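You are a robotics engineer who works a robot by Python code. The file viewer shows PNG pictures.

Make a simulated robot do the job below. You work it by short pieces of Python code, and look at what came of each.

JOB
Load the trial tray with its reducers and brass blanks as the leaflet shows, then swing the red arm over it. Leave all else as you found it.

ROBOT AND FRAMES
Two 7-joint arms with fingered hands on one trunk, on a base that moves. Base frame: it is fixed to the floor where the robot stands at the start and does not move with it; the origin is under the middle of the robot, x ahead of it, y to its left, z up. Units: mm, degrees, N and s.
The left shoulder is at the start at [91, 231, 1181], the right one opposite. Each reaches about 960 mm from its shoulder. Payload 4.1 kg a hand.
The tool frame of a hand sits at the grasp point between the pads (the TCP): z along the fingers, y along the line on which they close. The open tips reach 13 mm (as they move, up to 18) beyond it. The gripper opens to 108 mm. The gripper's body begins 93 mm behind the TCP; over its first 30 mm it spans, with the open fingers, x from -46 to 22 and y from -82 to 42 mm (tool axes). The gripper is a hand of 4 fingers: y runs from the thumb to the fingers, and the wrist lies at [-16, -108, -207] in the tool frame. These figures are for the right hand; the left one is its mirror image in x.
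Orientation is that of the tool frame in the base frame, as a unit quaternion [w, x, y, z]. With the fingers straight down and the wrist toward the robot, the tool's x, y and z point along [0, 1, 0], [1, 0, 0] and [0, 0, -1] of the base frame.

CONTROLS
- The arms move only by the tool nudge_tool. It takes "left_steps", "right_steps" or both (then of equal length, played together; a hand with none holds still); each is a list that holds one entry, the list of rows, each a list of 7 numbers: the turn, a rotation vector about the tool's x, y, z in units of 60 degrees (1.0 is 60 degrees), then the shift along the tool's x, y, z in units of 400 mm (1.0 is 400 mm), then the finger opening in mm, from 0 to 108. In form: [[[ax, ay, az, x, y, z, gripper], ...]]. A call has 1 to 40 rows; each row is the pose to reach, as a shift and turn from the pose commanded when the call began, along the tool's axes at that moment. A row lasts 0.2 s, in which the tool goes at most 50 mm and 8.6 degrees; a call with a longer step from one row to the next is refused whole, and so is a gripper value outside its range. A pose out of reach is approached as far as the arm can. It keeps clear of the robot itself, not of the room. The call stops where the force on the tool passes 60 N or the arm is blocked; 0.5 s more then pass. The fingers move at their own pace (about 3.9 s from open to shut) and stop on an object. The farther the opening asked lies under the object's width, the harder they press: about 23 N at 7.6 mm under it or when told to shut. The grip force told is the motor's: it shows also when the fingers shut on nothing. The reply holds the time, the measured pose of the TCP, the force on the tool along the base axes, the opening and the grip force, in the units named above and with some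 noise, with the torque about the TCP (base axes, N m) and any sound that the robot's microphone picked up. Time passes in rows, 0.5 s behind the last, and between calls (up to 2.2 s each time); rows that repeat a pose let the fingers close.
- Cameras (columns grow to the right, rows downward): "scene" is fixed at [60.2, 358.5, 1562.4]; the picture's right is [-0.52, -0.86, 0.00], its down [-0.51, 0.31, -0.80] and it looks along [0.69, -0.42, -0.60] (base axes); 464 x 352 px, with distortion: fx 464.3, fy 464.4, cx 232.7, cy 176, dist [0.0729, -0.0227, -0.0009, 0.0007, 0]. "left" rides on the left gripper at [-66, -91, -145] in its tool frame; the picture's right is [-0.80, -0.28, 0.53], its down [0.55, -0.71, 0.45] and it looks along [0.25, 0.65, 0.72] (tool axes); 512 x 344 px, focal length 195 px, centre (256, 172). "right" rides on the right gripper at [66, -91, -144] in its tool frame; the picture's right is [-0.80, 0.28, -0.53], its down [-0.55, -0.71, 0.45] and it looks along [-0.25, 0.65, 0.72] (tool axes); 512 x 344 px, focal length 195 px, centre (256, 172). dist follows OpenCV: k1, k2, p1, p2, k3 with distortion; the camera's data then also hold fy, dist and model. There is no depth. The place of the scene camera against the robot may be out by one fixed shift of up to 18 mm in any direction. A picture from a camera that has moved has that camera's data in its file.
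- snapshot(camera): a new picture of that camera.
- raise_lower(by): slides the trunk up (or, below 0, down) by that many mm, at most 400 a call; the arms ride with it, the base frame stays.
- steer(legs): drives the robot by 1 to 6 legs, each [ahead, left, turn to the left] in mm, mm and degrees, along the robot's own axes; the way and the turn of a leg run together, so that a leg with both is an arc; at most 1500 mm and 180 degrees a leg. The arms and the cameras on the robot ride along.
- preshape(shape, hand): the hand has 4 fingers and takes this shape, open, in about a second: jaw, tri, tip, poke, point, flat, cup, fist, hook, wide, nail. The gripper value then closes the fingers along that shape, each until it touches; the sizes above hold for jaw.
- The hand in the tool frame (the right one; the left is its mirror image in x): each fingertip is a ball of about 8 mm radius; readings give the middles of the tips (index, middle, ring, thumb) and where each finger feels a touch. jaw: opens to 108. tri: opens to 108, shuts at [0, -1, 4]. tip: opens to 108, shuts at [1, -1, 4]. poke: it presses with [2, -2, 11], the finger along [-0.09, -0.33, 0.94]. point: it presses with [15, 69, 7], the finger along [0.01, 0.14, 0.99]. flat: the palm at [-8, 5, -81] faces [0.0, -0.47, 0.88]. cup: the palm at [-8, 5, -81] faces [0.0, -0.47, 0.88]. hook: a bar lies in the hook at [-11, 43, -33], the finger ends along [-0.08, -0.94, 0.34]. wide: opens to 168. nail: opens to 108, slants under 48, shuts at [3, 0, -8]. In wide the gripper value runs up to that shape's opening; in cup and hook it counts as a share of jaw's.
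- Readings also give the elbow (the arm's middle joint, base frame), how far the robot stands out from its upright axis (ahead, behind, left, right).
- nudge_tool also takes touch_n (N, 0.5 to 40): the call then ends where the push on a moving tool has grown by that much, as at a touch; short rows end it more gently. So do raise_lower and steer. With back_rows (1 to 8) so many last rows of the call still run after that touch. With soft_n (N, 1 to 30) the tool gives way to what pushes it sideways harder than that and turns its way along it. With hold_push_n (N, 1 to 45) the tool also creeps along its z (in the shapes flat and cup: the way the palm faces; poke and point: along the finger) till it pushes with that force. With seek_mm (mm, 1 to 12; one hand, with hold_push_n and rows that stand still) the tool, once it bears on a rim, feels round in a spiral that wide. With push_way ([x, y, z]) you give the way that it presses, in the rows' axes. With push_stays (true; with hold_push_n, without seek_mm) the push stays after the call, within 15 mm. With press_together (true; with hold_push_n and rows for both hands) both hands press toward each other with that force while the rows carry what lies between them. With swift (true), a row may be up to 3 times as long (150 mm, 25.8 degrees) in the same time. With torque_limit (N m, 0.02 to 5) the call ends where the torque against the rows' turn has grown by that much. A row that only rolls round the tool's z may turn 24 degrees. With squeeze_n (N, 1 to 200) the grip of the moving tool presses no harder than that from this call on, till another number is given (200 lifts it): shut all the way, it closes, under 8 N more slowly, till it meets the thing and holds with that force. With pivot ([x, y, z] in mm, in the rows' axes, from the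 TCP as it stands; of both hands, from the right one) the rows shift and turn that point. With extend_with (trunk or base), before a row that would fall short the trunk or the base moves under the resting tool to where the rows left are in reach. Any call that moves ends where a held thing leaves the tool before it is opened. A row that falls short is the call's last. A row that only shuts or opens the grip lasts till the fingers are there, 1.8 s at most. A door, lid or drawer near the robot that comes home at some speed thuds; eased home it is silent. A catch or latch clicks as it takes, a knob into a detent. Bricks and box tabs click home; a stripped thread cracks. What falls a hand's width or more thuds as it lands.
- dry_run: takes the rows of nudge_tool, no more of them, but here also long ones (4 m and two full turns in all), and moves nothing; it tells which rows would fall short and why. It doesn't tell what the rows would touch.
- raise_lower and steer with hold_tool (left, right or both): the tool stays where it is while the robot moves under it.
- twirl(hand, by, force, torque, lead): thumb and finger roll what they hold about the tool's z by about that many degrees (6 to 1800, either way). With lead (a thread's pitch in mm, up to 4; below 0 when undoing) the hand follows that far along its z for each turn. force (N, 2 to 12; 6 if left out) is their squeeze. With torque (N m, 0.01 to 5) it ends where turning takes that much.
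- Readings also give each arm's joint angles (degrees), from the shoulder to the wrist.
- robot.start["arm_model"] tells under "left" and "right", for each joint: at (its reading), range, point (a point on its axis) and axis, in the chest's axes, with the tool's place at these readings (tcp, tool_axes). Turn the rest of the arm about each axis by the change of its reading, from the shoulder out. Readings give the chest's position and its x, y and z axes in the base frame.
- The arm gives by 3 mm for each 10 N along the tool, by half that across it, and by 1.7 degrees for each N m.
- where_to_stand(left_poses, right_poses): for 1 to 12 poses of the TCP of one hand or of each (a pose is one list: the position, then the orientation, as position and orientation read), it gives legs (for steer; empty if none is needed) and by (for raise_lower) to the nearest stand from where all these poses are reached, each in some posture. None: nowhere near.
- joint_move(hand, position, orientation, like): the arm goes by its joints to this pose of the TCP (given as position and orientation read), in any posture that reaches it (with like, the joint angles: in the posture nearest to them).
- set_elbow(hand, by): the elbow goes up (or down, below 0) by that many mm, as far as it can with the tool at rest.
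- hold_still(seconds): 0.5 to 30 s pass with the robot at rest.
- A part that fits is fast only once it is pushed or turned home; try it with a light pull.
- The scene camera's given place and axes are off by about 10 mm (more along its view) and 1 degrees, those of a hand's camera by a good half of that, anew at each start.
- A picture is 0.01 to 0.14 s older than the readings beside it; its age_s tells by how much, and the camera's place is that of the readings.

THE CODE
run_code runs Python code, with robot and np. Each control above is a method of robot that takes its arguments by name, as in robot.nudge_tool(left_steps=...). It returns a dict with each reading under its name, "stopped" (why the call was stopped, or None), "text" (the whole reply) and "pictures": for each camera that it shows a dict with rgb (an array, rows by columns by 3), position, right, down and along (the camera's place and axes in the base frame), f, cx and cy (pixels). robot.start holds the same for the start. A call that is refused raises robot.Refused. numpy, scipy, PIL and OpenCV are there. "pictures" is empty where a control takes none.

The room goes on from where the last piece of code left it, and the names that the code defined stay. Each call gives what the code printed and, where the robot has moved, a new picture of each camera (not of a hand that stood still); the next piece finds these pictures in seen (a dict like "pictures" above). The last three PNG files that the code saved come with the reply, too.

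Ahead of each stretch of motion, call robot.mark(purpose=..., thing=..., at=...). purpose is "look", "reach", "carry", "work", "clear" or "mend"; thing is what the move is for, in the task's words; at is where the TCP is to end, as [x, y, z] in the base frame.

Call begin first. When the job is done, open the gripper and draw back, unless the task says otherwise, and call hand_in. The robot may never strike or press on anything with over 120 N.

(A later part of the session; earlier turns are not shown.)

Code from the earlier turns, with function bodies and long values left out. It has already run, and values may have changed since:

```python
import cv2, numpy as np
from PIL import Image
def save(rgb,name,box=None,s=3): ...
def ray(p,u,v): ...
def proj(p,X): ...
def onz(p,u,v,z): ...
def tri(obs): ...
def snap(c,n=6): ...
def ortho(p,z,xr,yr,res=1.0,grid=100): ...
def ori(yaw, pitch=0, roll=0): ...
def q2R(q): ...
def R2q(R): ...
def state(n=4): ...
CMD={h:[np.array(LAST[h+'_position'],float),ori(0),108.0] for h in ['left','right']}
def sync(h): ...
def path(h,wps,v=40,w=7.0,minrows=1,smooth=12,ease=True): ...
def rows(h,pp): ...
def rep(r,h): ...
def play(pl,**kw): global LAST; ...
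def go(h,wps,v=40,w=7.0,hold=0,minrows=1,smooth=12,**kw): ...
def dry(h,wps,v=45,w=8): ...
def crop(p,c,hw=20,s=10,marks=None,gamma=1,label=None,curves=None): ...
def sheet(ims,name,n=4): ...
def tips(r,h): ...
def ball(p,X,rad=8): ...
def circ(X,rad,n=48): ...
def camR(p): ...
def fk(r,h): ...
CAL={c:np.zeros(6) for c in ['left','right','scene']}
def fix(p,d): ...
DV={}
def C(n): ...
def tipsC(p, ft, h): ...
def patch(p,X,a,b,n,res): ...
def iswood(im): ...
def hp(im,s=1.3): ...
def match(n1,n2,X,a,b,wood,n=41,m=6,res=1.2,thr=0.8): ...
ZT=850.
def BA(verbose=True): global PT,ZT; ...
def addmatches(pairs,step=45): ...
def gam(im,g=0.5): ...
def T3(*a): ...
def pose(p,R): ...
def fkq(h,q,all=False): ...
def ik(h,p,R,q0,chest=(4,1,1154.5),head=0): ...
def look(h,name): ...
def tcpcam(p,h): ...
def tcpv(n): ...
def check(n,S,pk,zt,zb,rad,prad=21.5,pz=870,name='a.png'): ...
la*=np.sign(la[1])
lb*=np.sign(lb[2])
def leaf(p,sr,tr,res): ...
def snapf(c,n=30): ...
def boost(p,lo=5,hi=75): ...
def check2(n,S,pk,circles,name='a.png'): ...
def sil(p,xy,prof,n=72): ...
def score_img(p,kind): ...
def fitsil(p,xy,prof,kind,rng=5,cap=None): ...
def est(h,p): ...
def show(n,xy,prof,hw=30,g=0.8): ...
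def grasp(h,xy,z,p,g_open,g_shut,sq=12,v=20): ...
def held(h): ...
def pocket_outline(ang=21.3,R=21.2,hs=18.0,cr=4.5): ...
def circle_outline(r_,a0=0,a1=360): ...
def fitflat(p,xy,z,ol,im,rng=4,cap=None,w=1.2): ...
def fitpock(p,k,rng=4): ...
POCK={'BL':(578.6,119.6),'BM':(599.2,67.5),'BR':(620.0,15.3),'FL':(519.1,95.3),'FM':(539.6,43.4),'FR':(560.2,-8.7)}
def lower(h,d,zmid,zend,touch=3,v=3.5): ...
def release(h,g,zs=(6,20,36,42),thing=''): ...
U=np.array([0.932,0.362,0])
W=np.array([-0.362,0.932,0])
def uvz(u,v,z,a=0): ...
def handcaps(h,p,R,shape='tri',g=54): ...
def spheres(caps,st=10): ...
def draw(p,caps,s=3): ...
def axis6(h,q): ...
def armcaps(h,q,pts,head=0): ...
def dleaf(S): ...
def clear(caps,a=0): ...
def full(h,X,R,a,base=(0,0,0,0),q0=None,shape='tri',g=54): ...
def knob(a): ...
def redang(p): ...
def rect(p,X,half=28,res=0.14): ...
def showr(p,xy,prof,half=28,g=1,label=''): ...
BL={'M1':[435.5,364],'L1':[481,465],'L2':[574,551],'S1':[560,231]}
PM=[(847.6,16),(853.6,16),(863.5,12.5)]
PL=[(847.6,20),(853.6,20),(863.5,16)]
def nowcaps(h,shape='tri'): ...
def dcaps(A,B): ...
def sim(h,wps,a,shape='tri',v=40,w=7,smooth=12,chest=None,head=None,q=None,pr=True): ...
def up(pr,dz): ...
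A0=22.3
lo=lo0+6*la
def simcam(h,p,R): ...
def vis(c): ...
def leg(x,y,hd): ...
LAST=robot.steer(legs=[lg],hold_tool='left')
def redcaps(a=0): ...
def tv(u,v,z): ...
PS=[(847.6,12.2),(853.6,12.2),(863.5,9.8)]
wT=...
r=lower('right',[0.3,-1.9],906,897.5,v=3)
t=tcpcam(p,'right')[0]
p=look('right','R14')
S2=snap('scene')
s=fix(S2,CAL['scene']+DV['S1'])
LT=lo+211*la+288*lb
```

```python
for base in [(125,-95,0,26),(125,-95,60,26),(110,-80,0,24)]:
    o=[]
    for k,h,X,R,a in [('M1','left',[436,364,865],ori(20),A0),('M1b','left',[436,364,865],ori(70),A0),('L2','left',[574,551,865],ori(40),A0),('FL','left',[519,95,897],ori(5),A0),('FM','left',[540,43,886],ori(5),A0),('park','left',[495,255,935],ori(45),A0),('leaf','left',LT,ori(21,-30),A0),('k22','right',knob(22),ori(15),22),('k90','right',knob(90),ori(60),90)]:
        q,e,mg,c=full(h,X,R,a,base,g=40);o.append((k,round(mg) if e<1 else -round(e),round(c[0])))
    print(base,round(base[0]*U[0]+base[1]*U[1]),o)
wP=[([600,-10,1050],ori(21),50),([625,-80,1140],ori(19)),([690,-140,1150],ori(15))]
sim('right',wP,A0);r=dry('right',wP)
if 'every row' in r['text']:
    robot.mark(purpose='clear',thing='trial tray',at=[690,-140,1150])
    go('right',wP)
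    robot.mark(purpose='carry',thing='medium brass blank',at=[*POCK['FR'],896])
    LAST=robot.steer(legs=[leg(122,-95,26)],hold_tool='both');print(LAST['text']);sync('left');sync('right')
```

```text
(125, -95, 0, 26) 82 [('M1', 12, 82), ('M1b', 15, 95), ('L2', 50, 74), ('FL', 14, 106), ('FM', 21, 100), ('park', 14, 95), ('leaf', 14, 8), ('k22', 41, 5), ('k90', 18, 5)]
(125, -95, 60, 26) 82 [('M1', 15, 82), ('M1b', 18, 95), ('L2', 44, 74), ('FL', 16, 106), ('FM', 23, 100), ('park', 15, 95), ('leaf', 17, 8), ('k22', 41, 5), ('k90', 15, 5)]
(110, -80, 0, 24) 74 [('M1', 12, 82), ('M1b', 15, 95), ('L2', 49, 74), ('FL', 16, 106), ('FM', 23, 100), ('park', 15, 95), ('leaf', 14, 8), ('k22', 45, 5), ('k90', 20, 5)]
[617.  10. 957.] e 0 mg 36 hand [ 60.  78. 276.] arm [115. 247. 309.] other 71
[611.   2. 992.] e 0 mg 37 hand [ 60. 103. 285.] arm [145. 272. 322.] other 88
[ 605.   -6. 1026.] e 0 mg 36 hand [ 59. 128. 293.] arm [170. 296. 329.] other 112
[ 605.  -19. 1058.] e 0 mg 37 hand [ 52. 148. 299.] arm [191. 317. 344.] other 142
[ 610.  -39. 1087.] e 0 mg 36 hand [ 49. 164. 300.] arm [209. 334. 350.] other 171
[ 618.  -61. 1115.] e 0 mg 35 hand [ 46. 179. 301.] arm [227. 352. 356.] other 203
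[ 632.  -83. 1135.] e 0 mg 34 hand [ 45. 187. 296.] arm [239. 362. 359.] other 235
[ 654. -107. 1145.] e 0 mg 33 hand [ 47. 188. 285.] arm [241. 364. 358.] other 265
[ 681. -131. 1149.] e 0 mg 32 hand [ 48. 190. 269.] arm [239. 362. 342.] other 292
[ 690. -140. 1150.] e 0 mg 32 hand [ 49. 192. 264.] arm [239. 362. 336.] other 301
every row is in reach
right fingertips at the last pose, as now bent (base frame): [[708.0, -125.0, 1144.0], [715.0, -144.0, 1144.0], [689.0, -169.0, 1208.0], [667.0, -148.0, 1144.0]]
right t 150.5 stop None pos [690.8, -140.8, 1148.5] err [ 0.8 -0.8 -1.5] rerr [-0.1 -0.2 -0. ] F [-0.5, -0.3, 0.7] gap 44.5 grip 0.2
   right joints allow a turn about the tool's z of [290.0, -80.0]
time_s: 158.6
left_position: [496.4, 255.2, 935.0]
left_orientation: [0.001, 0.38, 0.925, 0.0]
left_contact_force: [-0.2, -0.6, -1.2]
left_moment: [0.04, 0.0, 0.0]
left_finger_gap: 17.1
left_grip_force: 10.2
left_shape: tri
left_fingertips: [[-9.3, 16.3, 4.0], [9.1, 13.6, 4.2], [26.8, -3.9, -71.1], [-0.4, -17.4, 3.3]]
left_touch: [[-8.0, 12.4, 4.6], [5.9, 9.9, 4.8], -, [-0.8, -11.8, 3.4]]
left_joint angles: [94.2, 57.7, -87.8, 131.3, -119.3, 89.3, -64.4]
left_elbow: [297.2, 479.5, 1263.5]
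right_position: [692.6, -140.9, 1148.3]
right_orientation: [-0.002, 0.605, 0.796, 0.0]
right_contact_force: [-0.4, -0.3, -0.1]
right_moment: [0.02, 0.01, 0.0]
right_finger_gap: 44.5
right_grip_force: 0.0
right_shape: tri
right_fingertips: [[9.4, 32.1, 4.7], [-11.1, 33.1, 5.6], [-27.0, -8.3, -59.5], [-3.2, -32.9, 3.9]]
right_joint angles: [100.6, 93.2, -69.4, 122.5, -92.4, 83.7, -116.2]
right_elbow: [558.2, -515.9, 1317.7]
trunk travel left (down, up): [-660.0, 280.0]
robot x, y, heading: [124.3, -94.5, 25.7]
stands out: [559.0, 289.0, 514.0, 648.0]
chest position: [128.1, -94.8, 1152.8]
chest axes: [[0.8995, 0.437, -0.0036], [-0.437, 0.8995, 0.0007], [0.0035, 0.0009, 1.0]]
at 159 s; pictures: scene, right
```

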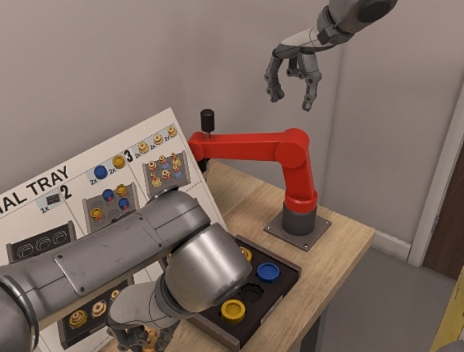

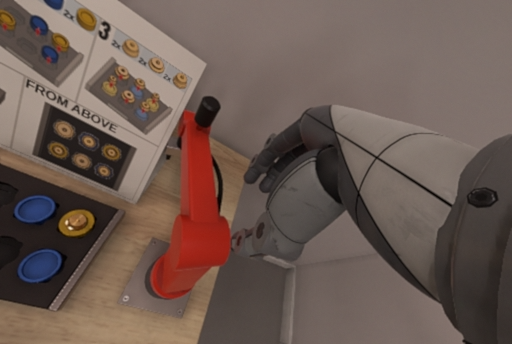

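```python
CMD['left'][0]=np.array([495.7,255.3,935.1]);CMD['left'][1]=ori(45.2)
def hover_report(name,k,prof,zg,ztop,bore,kind=None):
    global S2
    p=look('left',name);S2=snap('scene');t=tcpcam(p,'left')[0];c=C(name);s=fix(S2,CAL['scene']+DV['S1']);print('cam tcp',t,'rel',t[:2]-POCK[k],'held',held('left'))
    print([(j,(fitpock(c,j,5)[0]-POCK[j]).round(1).tolist(),round(fitpock(c,j,5)[1])) for j in EMPTY])
    pr=up(prof,t[2]-zg);xy=fitsil(c,t[:2],pr,'brass',4,cap=30);xs=fitsil(s,t[:2],pr,'brass',4,cap=30)
    if kind:
        tg=fitflat(c,POCK[k],ztop,circle_outline(20.5,150,330),score_img(c,'bright'),3,cap=20)[0];ts=np.array(SC.get(k,POCK[k]))
    else: tg=fitpock(c,k,4)[0];ts=np.array(SC.get(k,POCK[k]))
    print('hand: blank-tcp',xy-t[:2],'target-POCK',tg-POCK[k],'=> corr',tg-xy,'| scene corr',ts-xs)
    cs=[(ztop,20.5),(ztop,bore)] if kind else [(870,21.2)]
    sheet([showr(c,xy,pr,30,0.6),showr(c,tg,cs,30,0.6),showr(s,xs,pr,30,0.6),showr(s,ts,cs,30,0.6)],'a.png',4)
EMPTY=['FM','BL'];SC={'BL':(577.7,119.5),'BM':(598.7,67.5),'FL':(518.2,94.9),'FM':(538.9,43.3),'FR':(559.8,-8.9)}
w=[([590,85,930],ori(5)),([598.6,66.3,909],ori(5))]
if 'every row' in dry('left',w)['text']:
    robot.mark(purpose='carry',thing='medium brass blank',at=[*POCK['BM'],895])
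    go('left',w,smooth=8);hover_report('L25','BM',PM,865.2,880.5,17.5,'blue')
```

```text
every row is in reach
left fingertips at the last pose, as now bent (base frame): [[616.0, 59.0, 906.0], [613.0, 77.0, 906.0], [593.0, 94.0, 981.0], [582.0, 66.0, 907.0]]
left t 161.4 stop None pos [600.0, 67.2, 909.7] err [1.4 0.9 0.7] rerr [ 0.  -0.3  0.3] F [-0.3, 0.3, -0.3] gap 17.1 grip 9.7
   left_touch [[-7.8, 12.4, 3.9], [6.0, 9.4, 4.6], None, [-1.0, -12.0, 2.2]]
   left joints allow a turn about the tool's z of [50.0, -300.0]
cam tcp [599.3  66.5 909.7] rel [ 0.1 -1. ] held (array([-3.2,  0.5]), np.float64(12.731175642284686))
[('FM', [-0.2, 0.0], 14), ('BL', [-0.2, -0.2], 8)]
hand: blank-tcp [ 0.8 -1.6] target-POCK [-0.4 -2. ] => corr [-1.3  0.6] | scene corr [0.8 2.4]
at 161 s; pictures: scene, left, a.png
```

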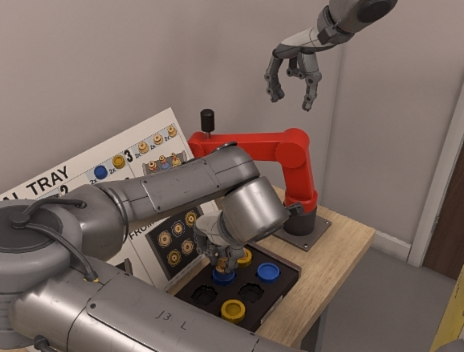

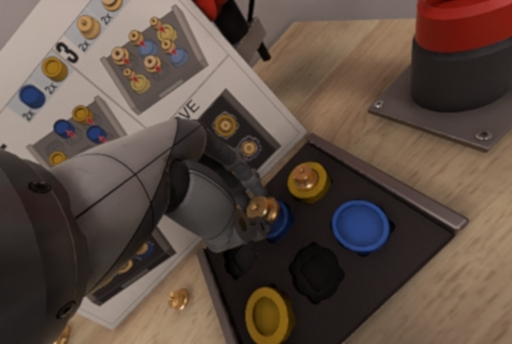

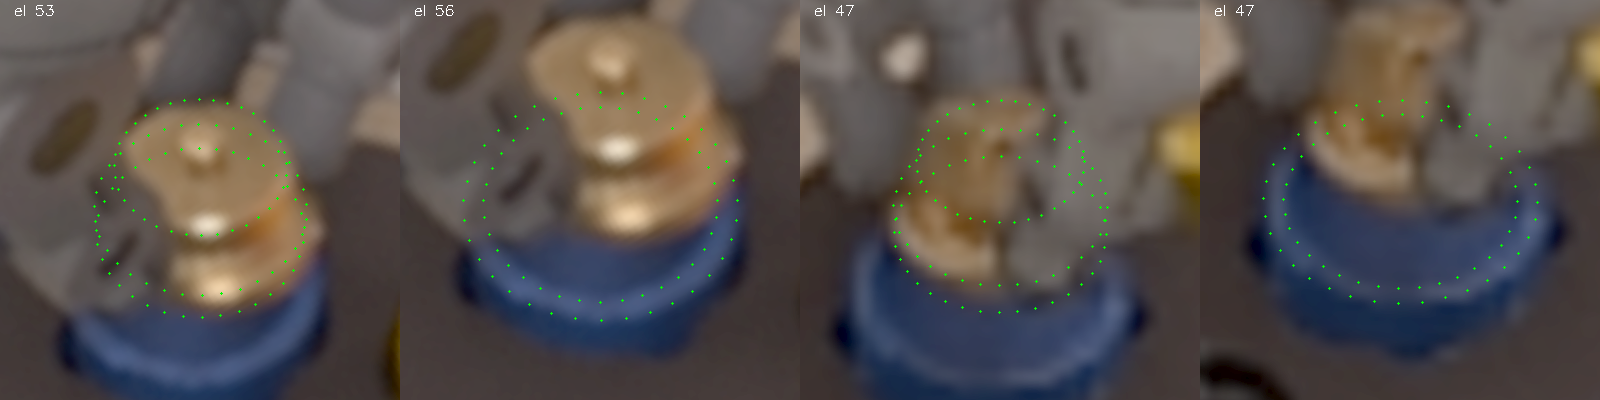

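```python
r=lower('left',[-3.3,3.3],904,893.8,v=3)
def inspect(name,k,ztop,bore):
    p=look('left',name);S2=snap('scene');c=C(name);s=fix(S2,CAL['scene']+DV['S1']);print(tcpcam(p,'left')[0],held('left'))
    rc=fix(snap('right'),CAL['right'])
    sheet([showr(c,POCK[k],[(ztop,20.5)],30,0.6),showr(s,POCK[k],[(ztop,20.5)],30,0.6),showr(rc,POCK[k],[(ztop,20.5)],30,0.6)],'a.png',3)
inspect('L26','BM',880.5,17.5)
```

```text
left t 163.4 stop stopped in row 7 (left hand): the force on the tool changed by as much as was asked; the commanded pose now lies on the row's line, as far along as the tool got pos [595.9, 71.1, 898.5] err [0.6 1.5 4.7] rerr [ 0.2 -0.3  0.5] F [0.1, 0.4, 0.1] gap 17.0 grip 10.1
   left_touch [[-8.5, 11.7, 3.8], [4.7, 10.8, 8.8], None, [-1.1, -12.1, 3.8]]
   left joints allow a turn about the tool's z of [50.0, -300.0]
   stopped in row 7 (left hand) the force on the tool changed by as much as was asked; the commanded pose now lies on the row's line, as far along as the tool got
[596.2  69.3 899.6] (array([-2.6,  0.5]), np.float64(12.666546492536579))
at 163 s; pictures: scene, left, a.png
```

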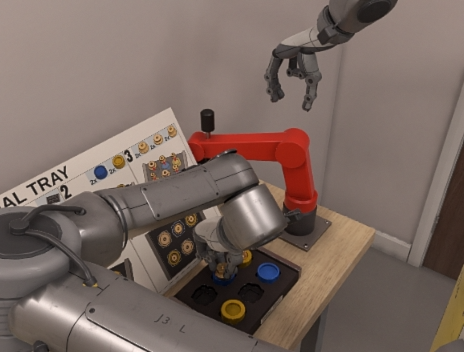

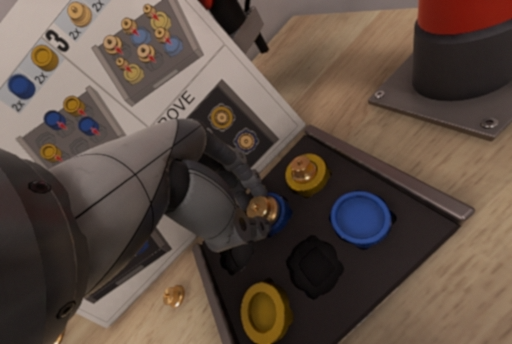

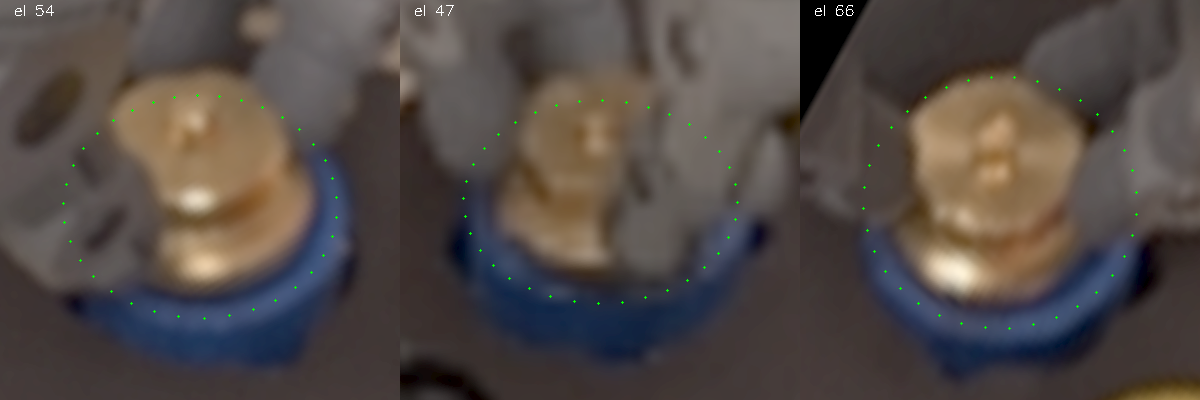

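```python
CMD['left'][0][2]=898.8
release('left',38,thing='medium brass blank')
inspect('L27','BM',880.5,17.5)
for nm,pr,vs in [('M1',PM,('L1','L4','L11')),('L1',PL,('L1','L3','L11')),('L2',PL,('L1','L2','L11')),('S1',PS,('S1','L23','R13','L12'))]:
    print(nm,[fitsil(C(n),BL[nm],pr,'brass',6,cap=25).round(1).tolist() for n in vs])
```

```text
left t 165.8 stop None pos [596.1, 71.4, 939.8] err [ 0.8  1.8 -1. ] rerr [ 0.2 -0.3  0.5] F [-0.1, -0.3, -0.3] gap 38.3 grip 0.1
   left joints allow a turn about the tool's z of [50.0, -300.0]
[595.9  71.  941. ] None
M1 [[437.3, 363.2], [436.3, 364.0], [436.1, 364.2]]
L1 [[483.0, 468.0], [481.2, 467.8], [480.8, 468.2]]
L2 [[576.6, 555.6], [575.4, 555.6], [576.8, 555.6]]
S1 [[562.4, 232.4], [564.0, 234.2], [564.0, 235.0], [565.2, 233.4]]
at 166 s; pictures: scene, left, a.png
```

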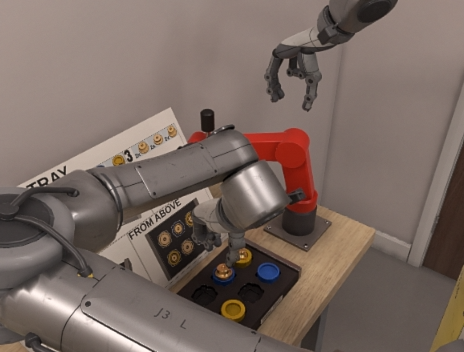

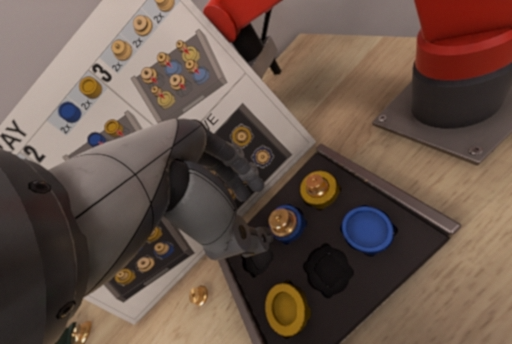

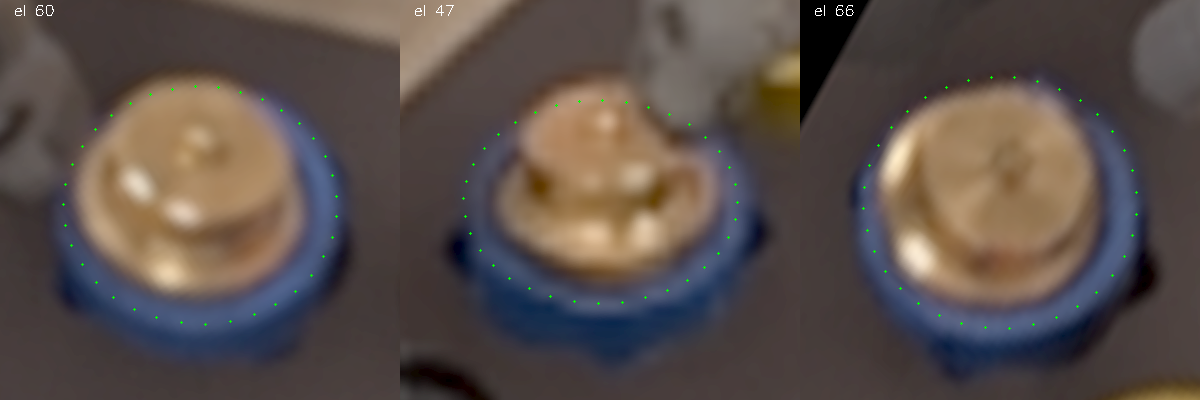

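```python
Rn=ori(-17);f=Rn.apply([0,1,0]);c0_=np.array([598.6-0.7,66.6-1.5,897.0])+Rn.apply([2,0,0])
if 'every row' in dry('left',[(c0_+[0,0,14],Rn,34),(c0_,Rn)])['text']:
    robot.mark(purpose='mend',thing='medium brass blank',at=(c0_+8*f).tolist())
    go('left',[(c0_+[0,0,12],Rn,34)],v=25)
    r=go('left',[(c0_,Rn),(c0_+8*ori(-25).apply([0,1,0]),Rn)],v=3,smooth=0,touch_n=2.5)
    print(LAST['left_fingertips']);inspect('L28','BM',880.5,17.5)
```

```text
every row is in reach
left fingertips at the last pose, as now bent (base frame): [[621.0, 51.0, 892.0], [628.0, 69.0, 893.0], [599.0, 96.0, 957.0], [573.0, 78.0, 893.0]]
left t 167.2 stop None pos [600.0, 68.0, 908.3] err [ 1.5  1.  -0.7] rerr [ 0.3 -0.4  0. ] F [-0.4, 0.6, -0.3] gap 34.6 grip 0.1
   left joints allow a turn about the tool's z of [30.0, -320.0]
left t 169.1 stop None pos [607.4, 65.7, 896.1] err [ 1.7  2.1 -0.9] rerr [ 0.2 -0.4  0.2] F [-1.0, -0.2, -0.1] gap 34.7 grip 0.0
   left_touch [None, None, None, [-0.6, -17.1, 3.0]]
   left joints allow a turn about the tool's z of [30.0, -320.0]
[[-8.5, 25.3, 4.3], [9.0, 24.8, 3.4], [26.6, -7.9, -59.1], [2.4, -25.8, 2.8]]
[606.7  64.6 896.2] None
at 169 s; pictures: scene, left, a.png
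```

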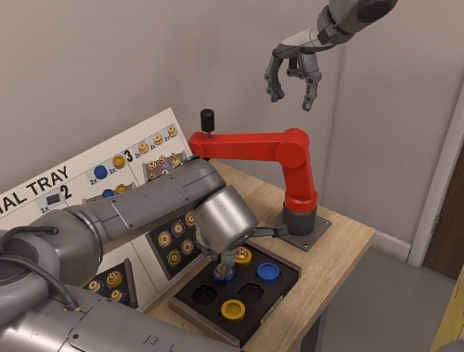

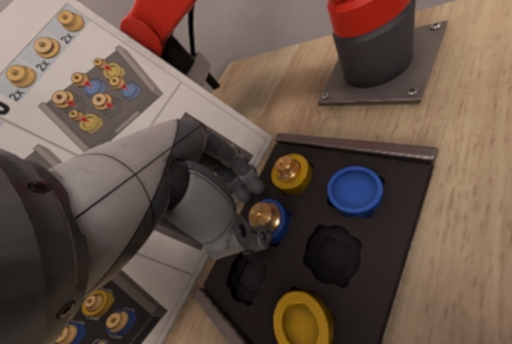

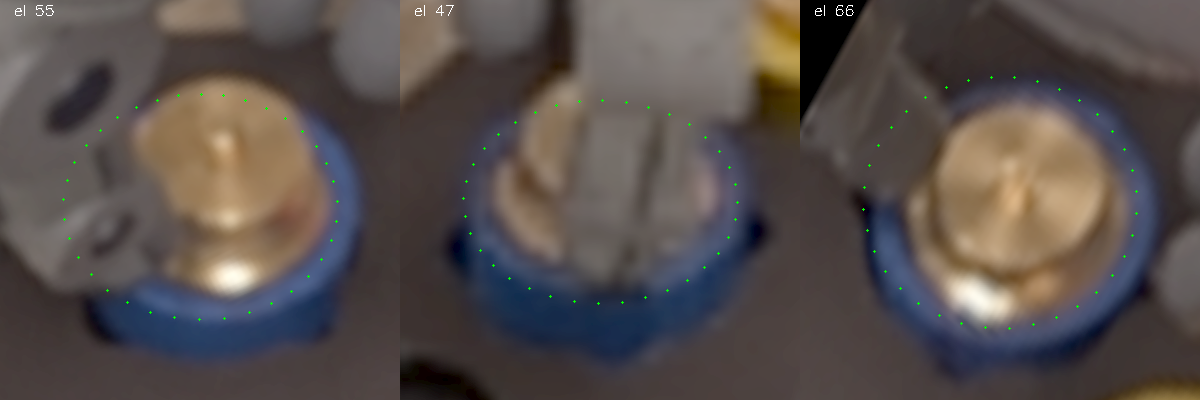

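```python
for nm,obs in [('top back',[(C('L14'),438/2.5,752/2.5),(C('L2'),840/3,366/3),(C('L11'),293,18)]),('top front',[(C('L3'),942/3,42/3),(C('L2'),843/3,425/3),(C('L11'),283,47)]),('drill',[(C('L3'),850/3,105/3),(C('L2'),822/3,484/3),(C('L11'),262,68)])]:
    X,e=tri(obs);print(nm,X,round(X@U),round(X@W),e)
l2=np.array([576.2,555.6]);print(l2@U[:2],l2@W[:2])
for y in (15,22,30,40):
    S=spheres(handcaps('left',[*l2,865],ori(y),g=48));m=(S[:,2]-S[:,3]<920)
    c=CMD['left'][0];w=[(c-4*f+[0,0,3],None,36),(c-5*f+[0,0,30],None),([570,100,940],ori(-8),48),([490,300,945],ori(y)),([540,500,930],ori(y)),([*l2,895],ori(y)),([*l2,865],ori(y))]
    print(y,(S[m,:3]@W+S[m,3]).max().round(),(S[:,:3]@W+S[:,3]).max().round(),robot.dry_run(left_steps=[rows('left',path('left',w,45,8))])['text'].split('\n')[0])
Image.fromarray(ortho(C('L14'),ZT+8,(540,660),(500,680),0.25,20)).save('a.png')
```

```text
top back [597.6 617.9 919.4] 781 360 [1.  1.9 1.5]
top front [538.3 592.5 920.4] 716 357 [1.1 1.3 0.4]
drill [486.  582.8 931.7] 664 367 [1.6 1.3 2.1]
738.1456000000001 309.2348
15 352.0 385.0 every row is in reach
22 355.0 374.0 every row is in reach
30 358.0 364.0 every row is in reach
40 361.0 367.0 every row is in reach
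at 169 s; pictures: scene, a.png
```

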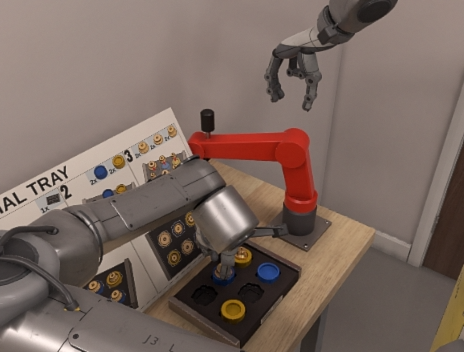

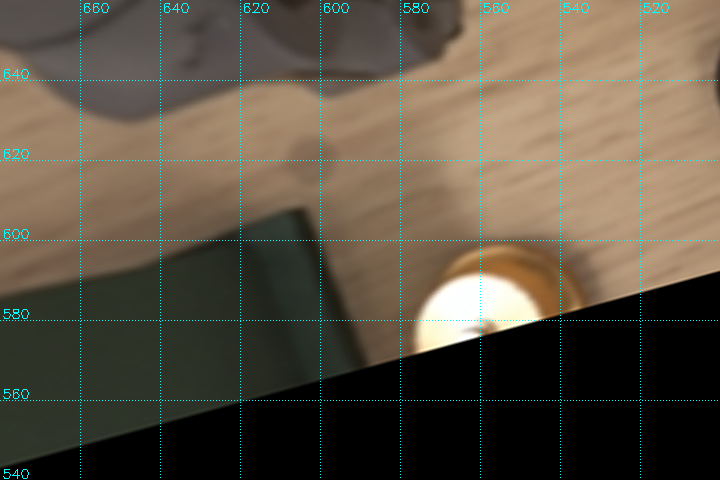

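```python
y=14;c=CMD['left'][0]
w=[(c-4*f+[0,0,3],None,36),(c-5*f+[0,0,30],None),([570,100,940],ori(-8),48),([490,300,945],ori(y)),([540,490,930],ori(y)),([*(l2-5*W[:2]),910],ori(y)),([*(l2-5*W[:2]),890],ori(y))]
pp=[(c-3*f+[0,0,2],Rn,36)]+path('left',w,smooth=6)
if 'every row' in robot.dry_run(left_steps=[rows('left',pp)])['text']:
    robot.mark(purpose='reach',thing='large brass blank',at=[*l2,866])
    play({'left':pp})
    p=look('left','L29');xy=fitsil(C('L29'),l2,PL,'brass',cap=25);print(xy,tcpcam(p,'left')[0],LAST['left_joint angles'])
    S2=snap('scene');s=fix(S2,CAL['scene']+DV['S1']);rc=fix(snap('right'),CAL['right'])
    print([(k,fitpock(s,k)[0]-SC[k]) for k in EMPTY])
    sheet([showr(C('L29'),xy,PL,g=0.7,half=30),showr(s,POCK['BM'],[(880.5,20.5)],30,0.6),showr(rc,POCK['BM'],[(880.5,20.5)],30,0.6),showr(s,POCK['BR'],[(880.5,20.5)],30,0.6)],'a.png',4)
```

```text
left t 173.7 stop None pos [578.5, 550.4, 889.2] err [ 0.5 -0.5 -0.8] rerr [ 0.  -0.2 -0. ] F [0.1, -0.1, 0.5] gap 46.1 grip 0.0
   left joints allow a turn about the tool's z of [0.0, -180.0]
[578.8 555.8] [579.  550.6 888.3] [77.7, 77.5, -93.2, 83.6, -86.1, 32.2, -167.5]
[('FM', array([ 0.7, -0.9])), ('BL', array([ 1.5, -1.5]))]
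at 174 s; pictures: scene, left, a.png
```

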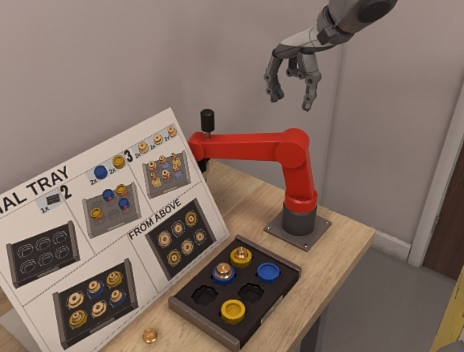

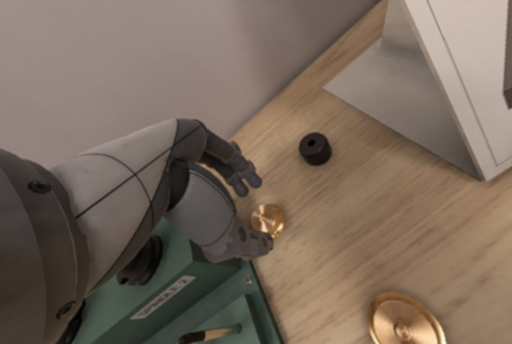

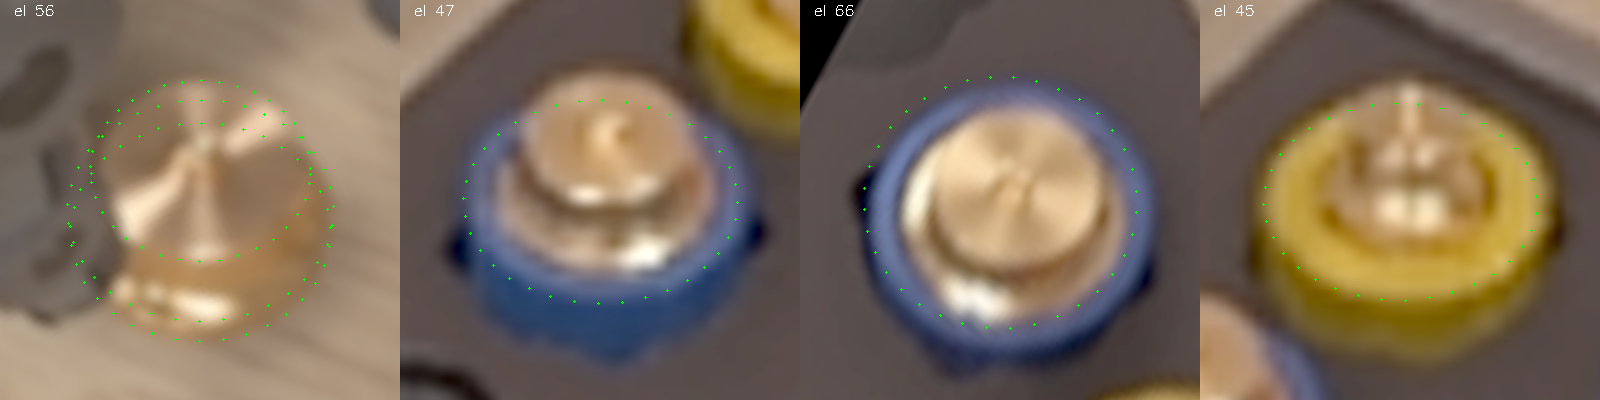

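```python
for k,d in {'FM':(0.7,-0.9),'BL':(1.5,-1.5),'FL':(1.2,-0.8),'FR':(0.2,-1.1),'BM':(1,-1.6),'BR':(0.4,-1.7)}.items():
    POCK[k]=tuple(np.add(POCK[k],d))
    if k in SC: SC[k]=tuple(np.add(SC[k],d))
PL=[(847.6,19.5),(853.6,19.5),(863.5,16)]
def pick(xy,p,z,gs,sq=10,name='Lx',prof=PL):
    c=CMD['left'][0];tg=np.array([*(c[:2]+xy-tcpcam(p,'left')[0][:2]),z-(est('left',p)[2]-c[2])])
    r=go('left',[(tg+[0,0,15],None),(tg,None)],v=5,smooth=0,touch_n=3)
    if not r['stopped']:
        go('left',[(tg,None,gs)],hold=1,squeeze_n=sq);print(held('left'),LAST['left_fingertips'])
    p=look('left',name);t=tcpcam(p,'left')[0];print(t)
    sheet([showr(C(name),t[:2],prof,g=0.7,half=30)],'a.png',1);return (r['left_position'][2]+LAST['left_position'][2]+t[2])/3
zg=pick(xy-[0.8,0],p,866.0,16,name='L30');print(zg)
```

```text
left t 175.6 stop None pos [577.4, 556.2, 866.9] err [ 0.4  0.  -0.3] rerr [ 0.  -0.2 -0. ] F [0.3, 0.2, 0.2] gap 46.1 grip 0.2
   left joints allow a turn about the tool's z of [0.0, 0.0]
left t 177.1 stop None pos [576.7, 557.3, 867.0] err [-0.3  1.1 -0.2] rerr [ 0.  -0.2 -0. ] F [0.7, 0.1, 0.4] gap 27.4 grip 9.8
   left_mean force [-0.16, -0.05, 0.38]
   left_touch [[-6.1, 14.9, 4.5], [2.7, 18.3, 12.0], None, [1.0, -15.3, 2.8]]
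   left joints allow a turn about the tool's z of [0.0, 0.0]
(array([4.2, 1.4]), np.float64(16.982448971911225)) [[-9.2, 19.9, 4.0], [8.7, 22.2, 3.6], [26.5, -7.3, -67.0], [1.3, -21.1, 2.9]]
[576.9 555.6 866.9]
866.9172454075157
at 177 s; pictures: scene, left, a.png
```

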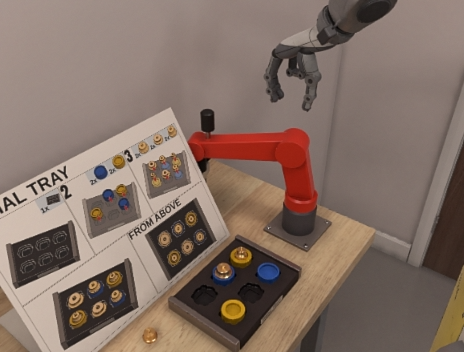

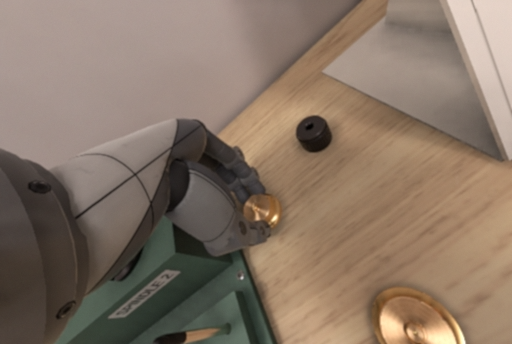

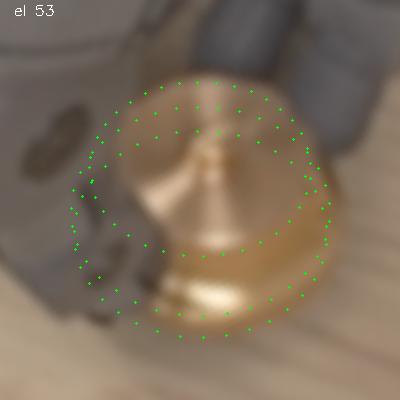

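```python
robot.mark(purpose='carry',thing='large brass blank',at=[*map(float,POCK['BL']),886])
c=CMD['left'][0].copy()
r=go('left',[(c+[0,0,20]-4*W,ori(16))],v=12)
if held('left') is not None and r['left_finger_gap']>22:
    go('left',[([545,495,920],ori(18)),([490,300,935],ori(14)),([568,135,922],ori(5)),([POCK['BL'][0]-1.2,POCK['BL'][1]+0.6,899],ori(5))],smooth=7)
    hover_report('L31','BL',PL,zg,870,21.2)
```

```text
left t 178.2 stop None pos [578.7, 552.4, 885.2] err [ 0.3 -0.  -2. ] rerr [-0.1 -0.1  0.3] F [-0.8, 0.1, -1.0] gap 26.3 grip 10.1
   left_touch [[-7.2, 15.1, 3.9], [7.5, 14.7, 5.2], None, [0.7, -13.5, 2.9]]
   left joints allow a turn about the tool's z of [0.0, -170.0]
left t 182.3 stop None pos [579.1, 120.7, 898.2] err [ 0.2  2.  -0.8] rerr [ 0.  -0.2 -0.2] F [0.5, -0.1, -2.2] gap 26.3 grip 10.0
   left_touch [[-6.8, 15.3, 4.6], [6.2, 15.2, 5.1], None, [1.2, -13.7, 2.9]]
   left joints allow a turn about the tool's z of [40.0, -300.0]
cam tcp [579.9 119.5 898. ] rel [-0.2  1.4] held (array([-0.4,  1.5]), np.float64(15.245228815609629))
[('FM', [-0.2, -0.6], 14), ('BL', [-0.4, -1.4], 5)]
hand: blank-tcp [ 2.2 -1.4] target-POCK [-0.4 -1.4] => corr [-2.4 -1.4] | scene corr [-3.1 -1.9]
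at 182 s; pictures: scene, left, a.png
```

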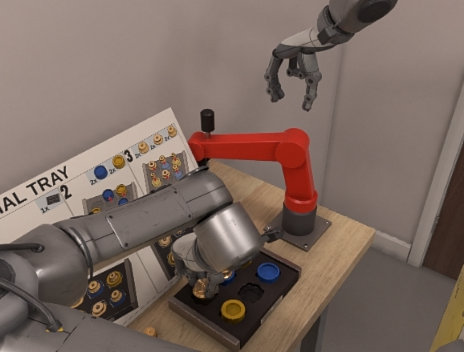

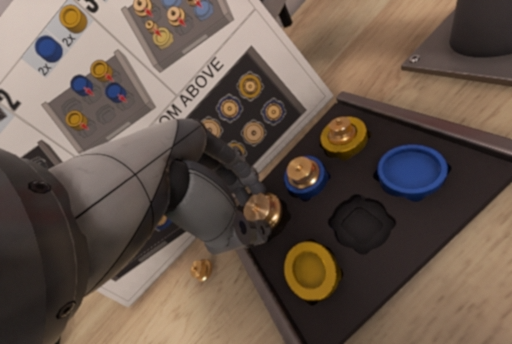

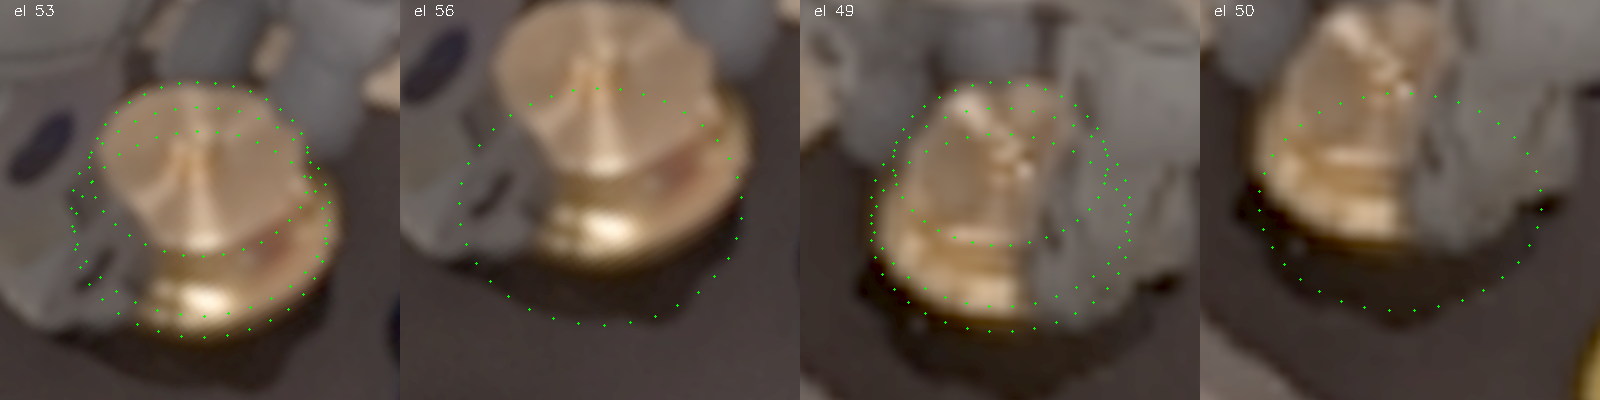

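```python
r=lower('left',[-3.0,-1.2],895,886.2,v=3)
if not r['stopped'] and r['left_contact_force'][2]<1.5:
    release('left',44,thing='large brass blank')
inspect('L32','BL',870,21)
```

```text
left t 184.1 stop stopped in row 6 (left hand): the force on the tool changed by as much as was asked; the commanded pose now lies on the row's line, as far along as the tool got pos [578.4, 118.7, 887.9] err [2.5 1.2 1.7] rerr [ 0.  -0.2 -0.1] F [-0.4, 0.7, 0.9] gap 25.5 grip 10.4
   left_touch [[-8.7, 15.1, 5.1], [6.7, 14.3, 4.3], None, [1.2, -13.9, 3.3]]
   left joints allow a turn about the tool's z of [40.0, -300.0]
   stopped in row 6 (left hand) the force on the tool changed by as much as was asked; the commanded pose now lies on the row's line, as far along as the tool got
[578.2 118.5 886.6] (array([-1.7,  1.3]), np.float64(15.474588590265705))
at 184 s; pictures: scene, left, a.png
```

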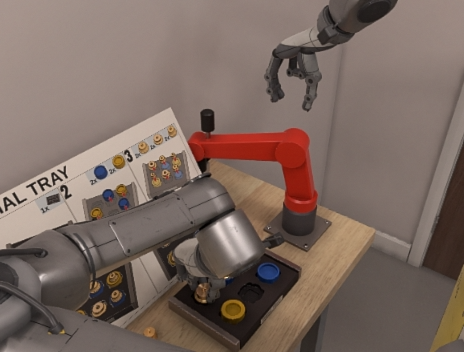

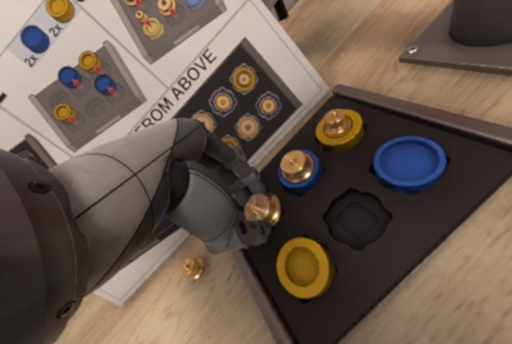

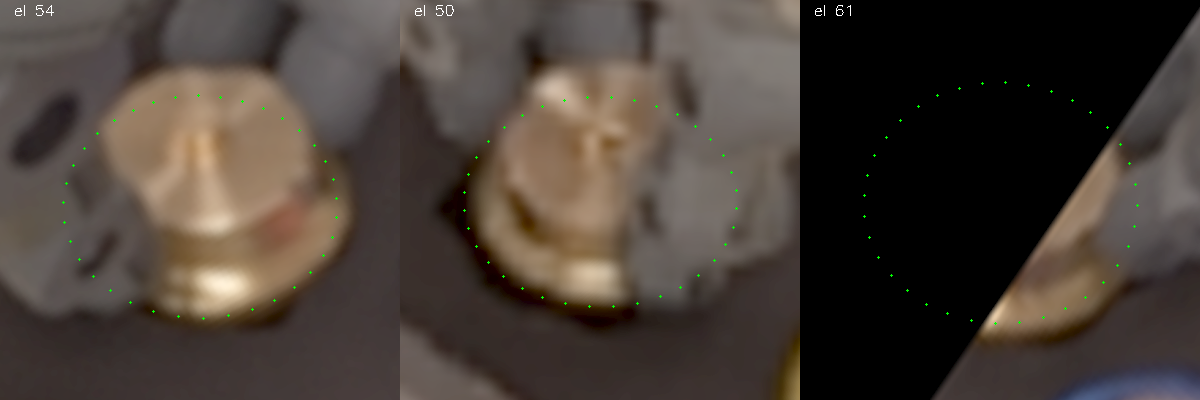

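```python
r=lower('left',[-1.7,1.2],888.2,885.6,v=1.2)
inspect('L32','BL',870,21)
```

```text
left t 185.8 stop None pos [574.9, 120.6, 884.4] err [ 0.7  1.9 -1.2] rerr [ 0.2 -0.2 -0.1] F [2.2, 0.2, -1.1] gap 26.2 grip 10.3
   left_touch [[-7.6, 15.2, 4.0], [5.8, 15.4, 5.5], None, [0.3, -14.6, 4.0]]
   left joints allow a turn about the tool's z of [40.0, -300.0]
[576.9 120.1 884.9] (array([-0.7,  1.1]), np.float64(15.716346352535307))
at 186 s; pictures: scene, a.png
```

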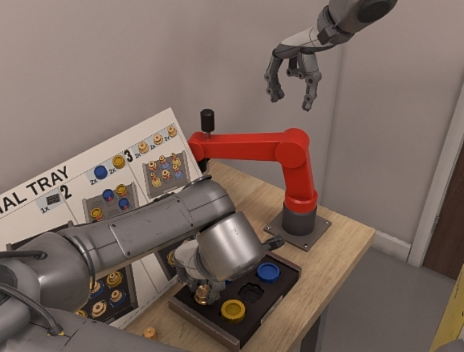

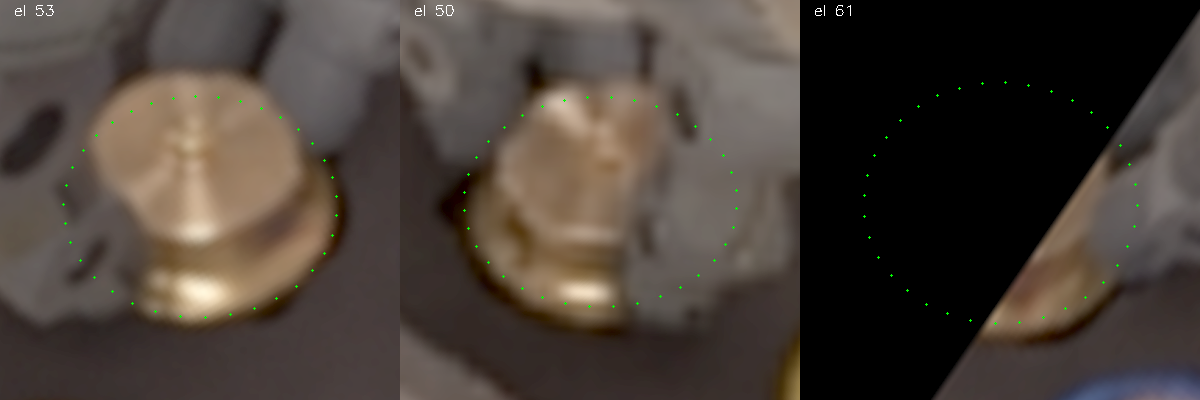

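```python
release('left',44,thing='large brass blank')
inspect('L33','BL',870,21);EMPTY=['FM']
S2=snap('scene');s=fix(S2,CAL['scene']+DV['S1']);print(fitpock(s,'FM')[0]-SC['FM'],fitpock(C('L33'),'FM')[0]-POCK['FM'])
m1=np.array([436.3,364]);l1=np.array([481.3,468]);s1_=np.array([563.8,234])
for nm,X,ys in [('M1',m1,(20,35,50)),('L1',l1,(25,35)),('S1',s1_,(10,21))]:
    for y in ys:
        w=[([*(X*0.7+0.3*CMD['left'][0][:2]-15*U[:2]),925],ori(y),44),([*X,890],ori(y)),([*X,866],ori(y))]
        print(nm,y,clear(handcaps('left',[*X,866],ori(y),g=36),A0).round(),robot.dry_run(left_steps=[rows('left',path('left',w,45,8))])['text'].split('\n')[0])
```

```text
left t 188.2 stop None pos [575.1, 119.5, 926.4] err [ 0.9  0.8 -1.2] rerr [ 0.  -0.2 -0.2] F [-0.8, -0.9, 0.4] gap 45.2 grip 0.0
   left joints allow a turn about the tool's z of [40.0, -300.0]
[576.1 119.2 926.3] None
[ 0.3 -0.3] [ 0.2 -0.6]
M1 20 [442.  84. 323.] every row is in reach
M1 35 [415.  85. 327.] every row is in reach
M1 50 [394.  88. 331.] every row is in reach
L1 25 [479.  89. 245.] every row is in reach
L1 35 [460.  96. 248.] every row is in reach
S1 10 [259.  12. 251.] every row is in reach
S1 21 [261.  13. 252.] every row is in reach
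at 188 s; pictures: scene, left, a.png
```

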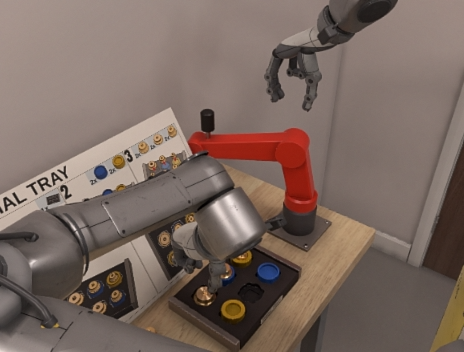

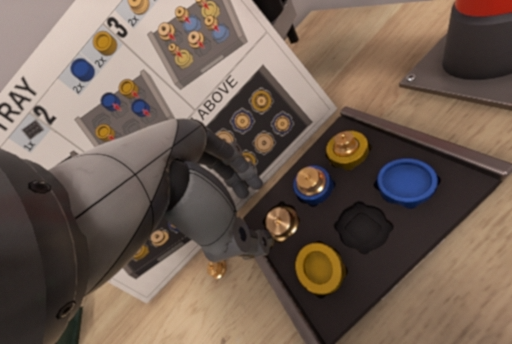

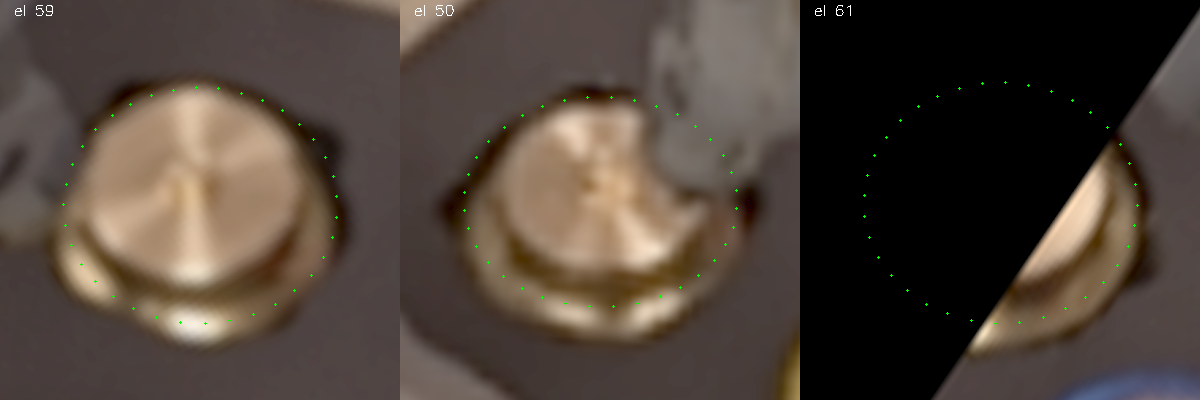

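```python
robot.mark(purpose='reach',thing='small brass blank',at=[*s1_,866])
go('left',[([556,205,918],ori(10),34),([*(s1_-[1,1]),889],ori(10))],v=35)
p=look('left','L34');xy=fitsil(C('L34'),s1_,PS,'brass',cap=25);print(xy,tcpcam(p,'left')[0],LAST['left_joint angles'])
S2=snap('scene');s=fix(S2,CAL['scene']+DV['S1']);d=fitpock(C('L34'),'FM')[0]-POCK['FM'];print(d)
sheet([showr(C('L34'),xy,PS,g=0.7,half=22),showr(C('L34'),POCK['BL']+d,[(870,21.2),(877.5,16)],30,0.9),showr(s,SC['BL'],[(870,21.2),(877.5,16)],30,0.9),showr(C('L33'),POCK['BL'],[(870,21.2),(877.5,16)],30,1)],'a.png',4)
```

```text
left t 190.4 stop None pos [563.3, 233.2, 887.8] err [ 0.5  0.2 -1.2] rerr [0.  0.  0.1] F [0.4, -0.7, -0.2] gap 33.4 grip 0.1
   left joints allow a turn about the tool's z of [30.0, -310.0]
[563.2 232.6] [563.9 232.6 888.1] [88.0, 57.8, -89.2, 121.3, -127.1, 61.4, -100.2]
[-1.6  2.6]
at 190 s; pictures: scene, left, a.png
```

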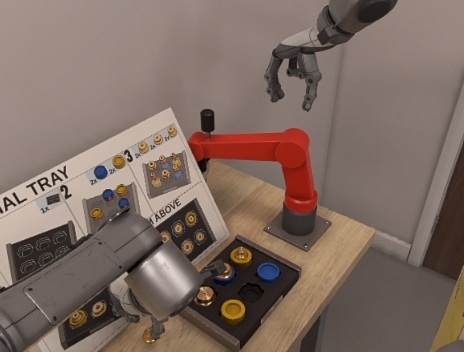

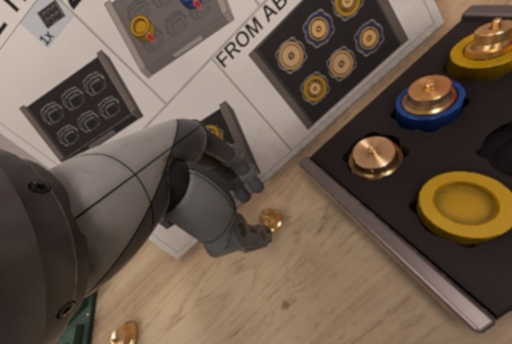

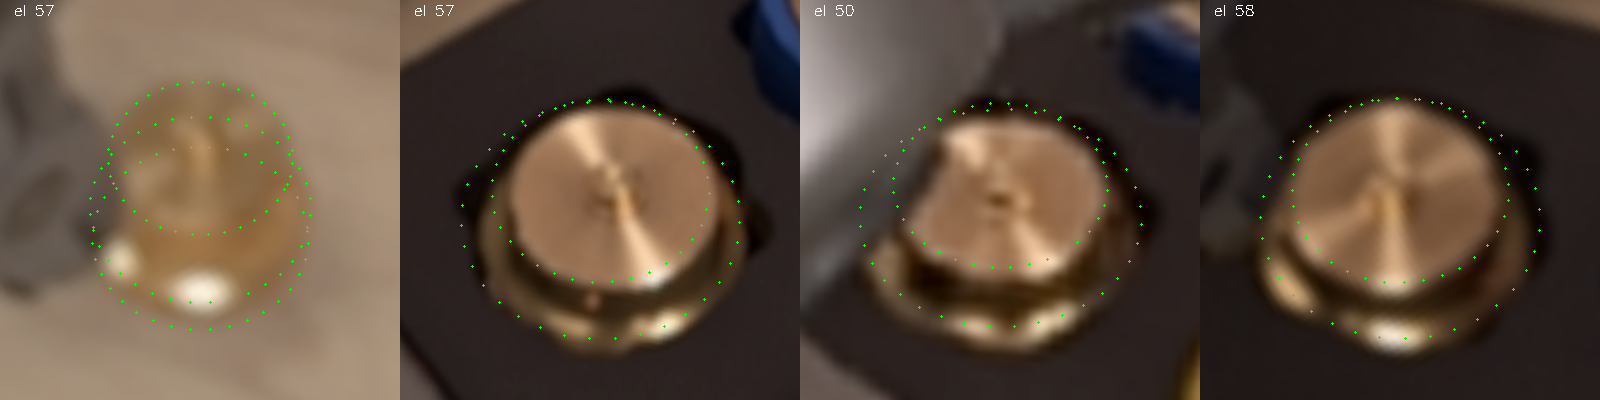

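```python
zg=pick(xy,p,865.6,4,sq=8,name='L35',prof=PS);print(zg)
if held('left') is not None:
    robot.mark(purpose='carry',thing='small brass blank',at=[*map(float,POCK['FL']),896])
    c=CMD['left'][0].copy()
    go('left',[(c+[-3,-1,40],None),([530,125,922],ori(10)),([POCK['FL'][0]-1.6,POCK['FL'][1]-0.3,909.5],ori(10))],v=30,smooth=6)
    hover_report('L36','FL',PS,zg,881,13.5,'yellow')
```

```text
left t 191.9 stop None pos [563.8, 233.7, 866.1] err [ 1.7  0.7 -0.5] rerr [-0.1 -0.1  0.1] F [-0.9, -0.1, 0.0] gap 33.4 grip 0.0
   left joints allow a turn about the tool's z of [30.0, -310.0]
left t 194.8 stop None pos [563.4, 232.5, 866.5] err [ 1.3 -0.5 -0.1] rerr [ 0.  -0.2  0.1] F [0.2, -0.6, 1.5] gap 12.9 grip 6.0
   left_mean force [-0.04, 0.22, 0.71]
   left_touch [[-5.9, 8.0, 3.8], [4.5, 12.1, 12.4], None, [1.1, -9.2, 3.4]]
   left joints allow a turn about the tool's z of [30.0, -310.0]
(array([2.7, 1.5]), np.float64(10.785477837234957)) [[-10.2, 12.8, 3.6], [9.4, 15.0, 4.8], [27.3, -4.4, -69.9], [-0.2, -15.6, 2.9]]
[564.1 232.6 866.5]
866.371423163576
left t 196.9 stop None pos [519.0, 95.2, 907.3] err [ 0.3  1.  -2.2] rerr [0.  0.  0.1] F [0.0, -1.0, -0.4] gap 12.9 grip 8.1
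   left_touch [[-6.2, 7.9, 3.6], [6.9, 8.4, 5.1], None, [1.6, -8.8, 2.9]]
   left joints allow a turn about the tool's z of [50.0, -290.0]
cam tcp [518.8  94.6 906.3] rel [-1.5  0.1] held (array([0.6, 0.9]), np.float64(9.7653594563998))
[('FM', [-1.4, 0.2], 11)]
hand: blank-tcp [1.4 0.8] target-POCK [-3.  -1.2] => corr [-2.9 -2.1] | scene corr [-2.2 -0.3]
at 197 s; pictures: scene, left, a.png
```

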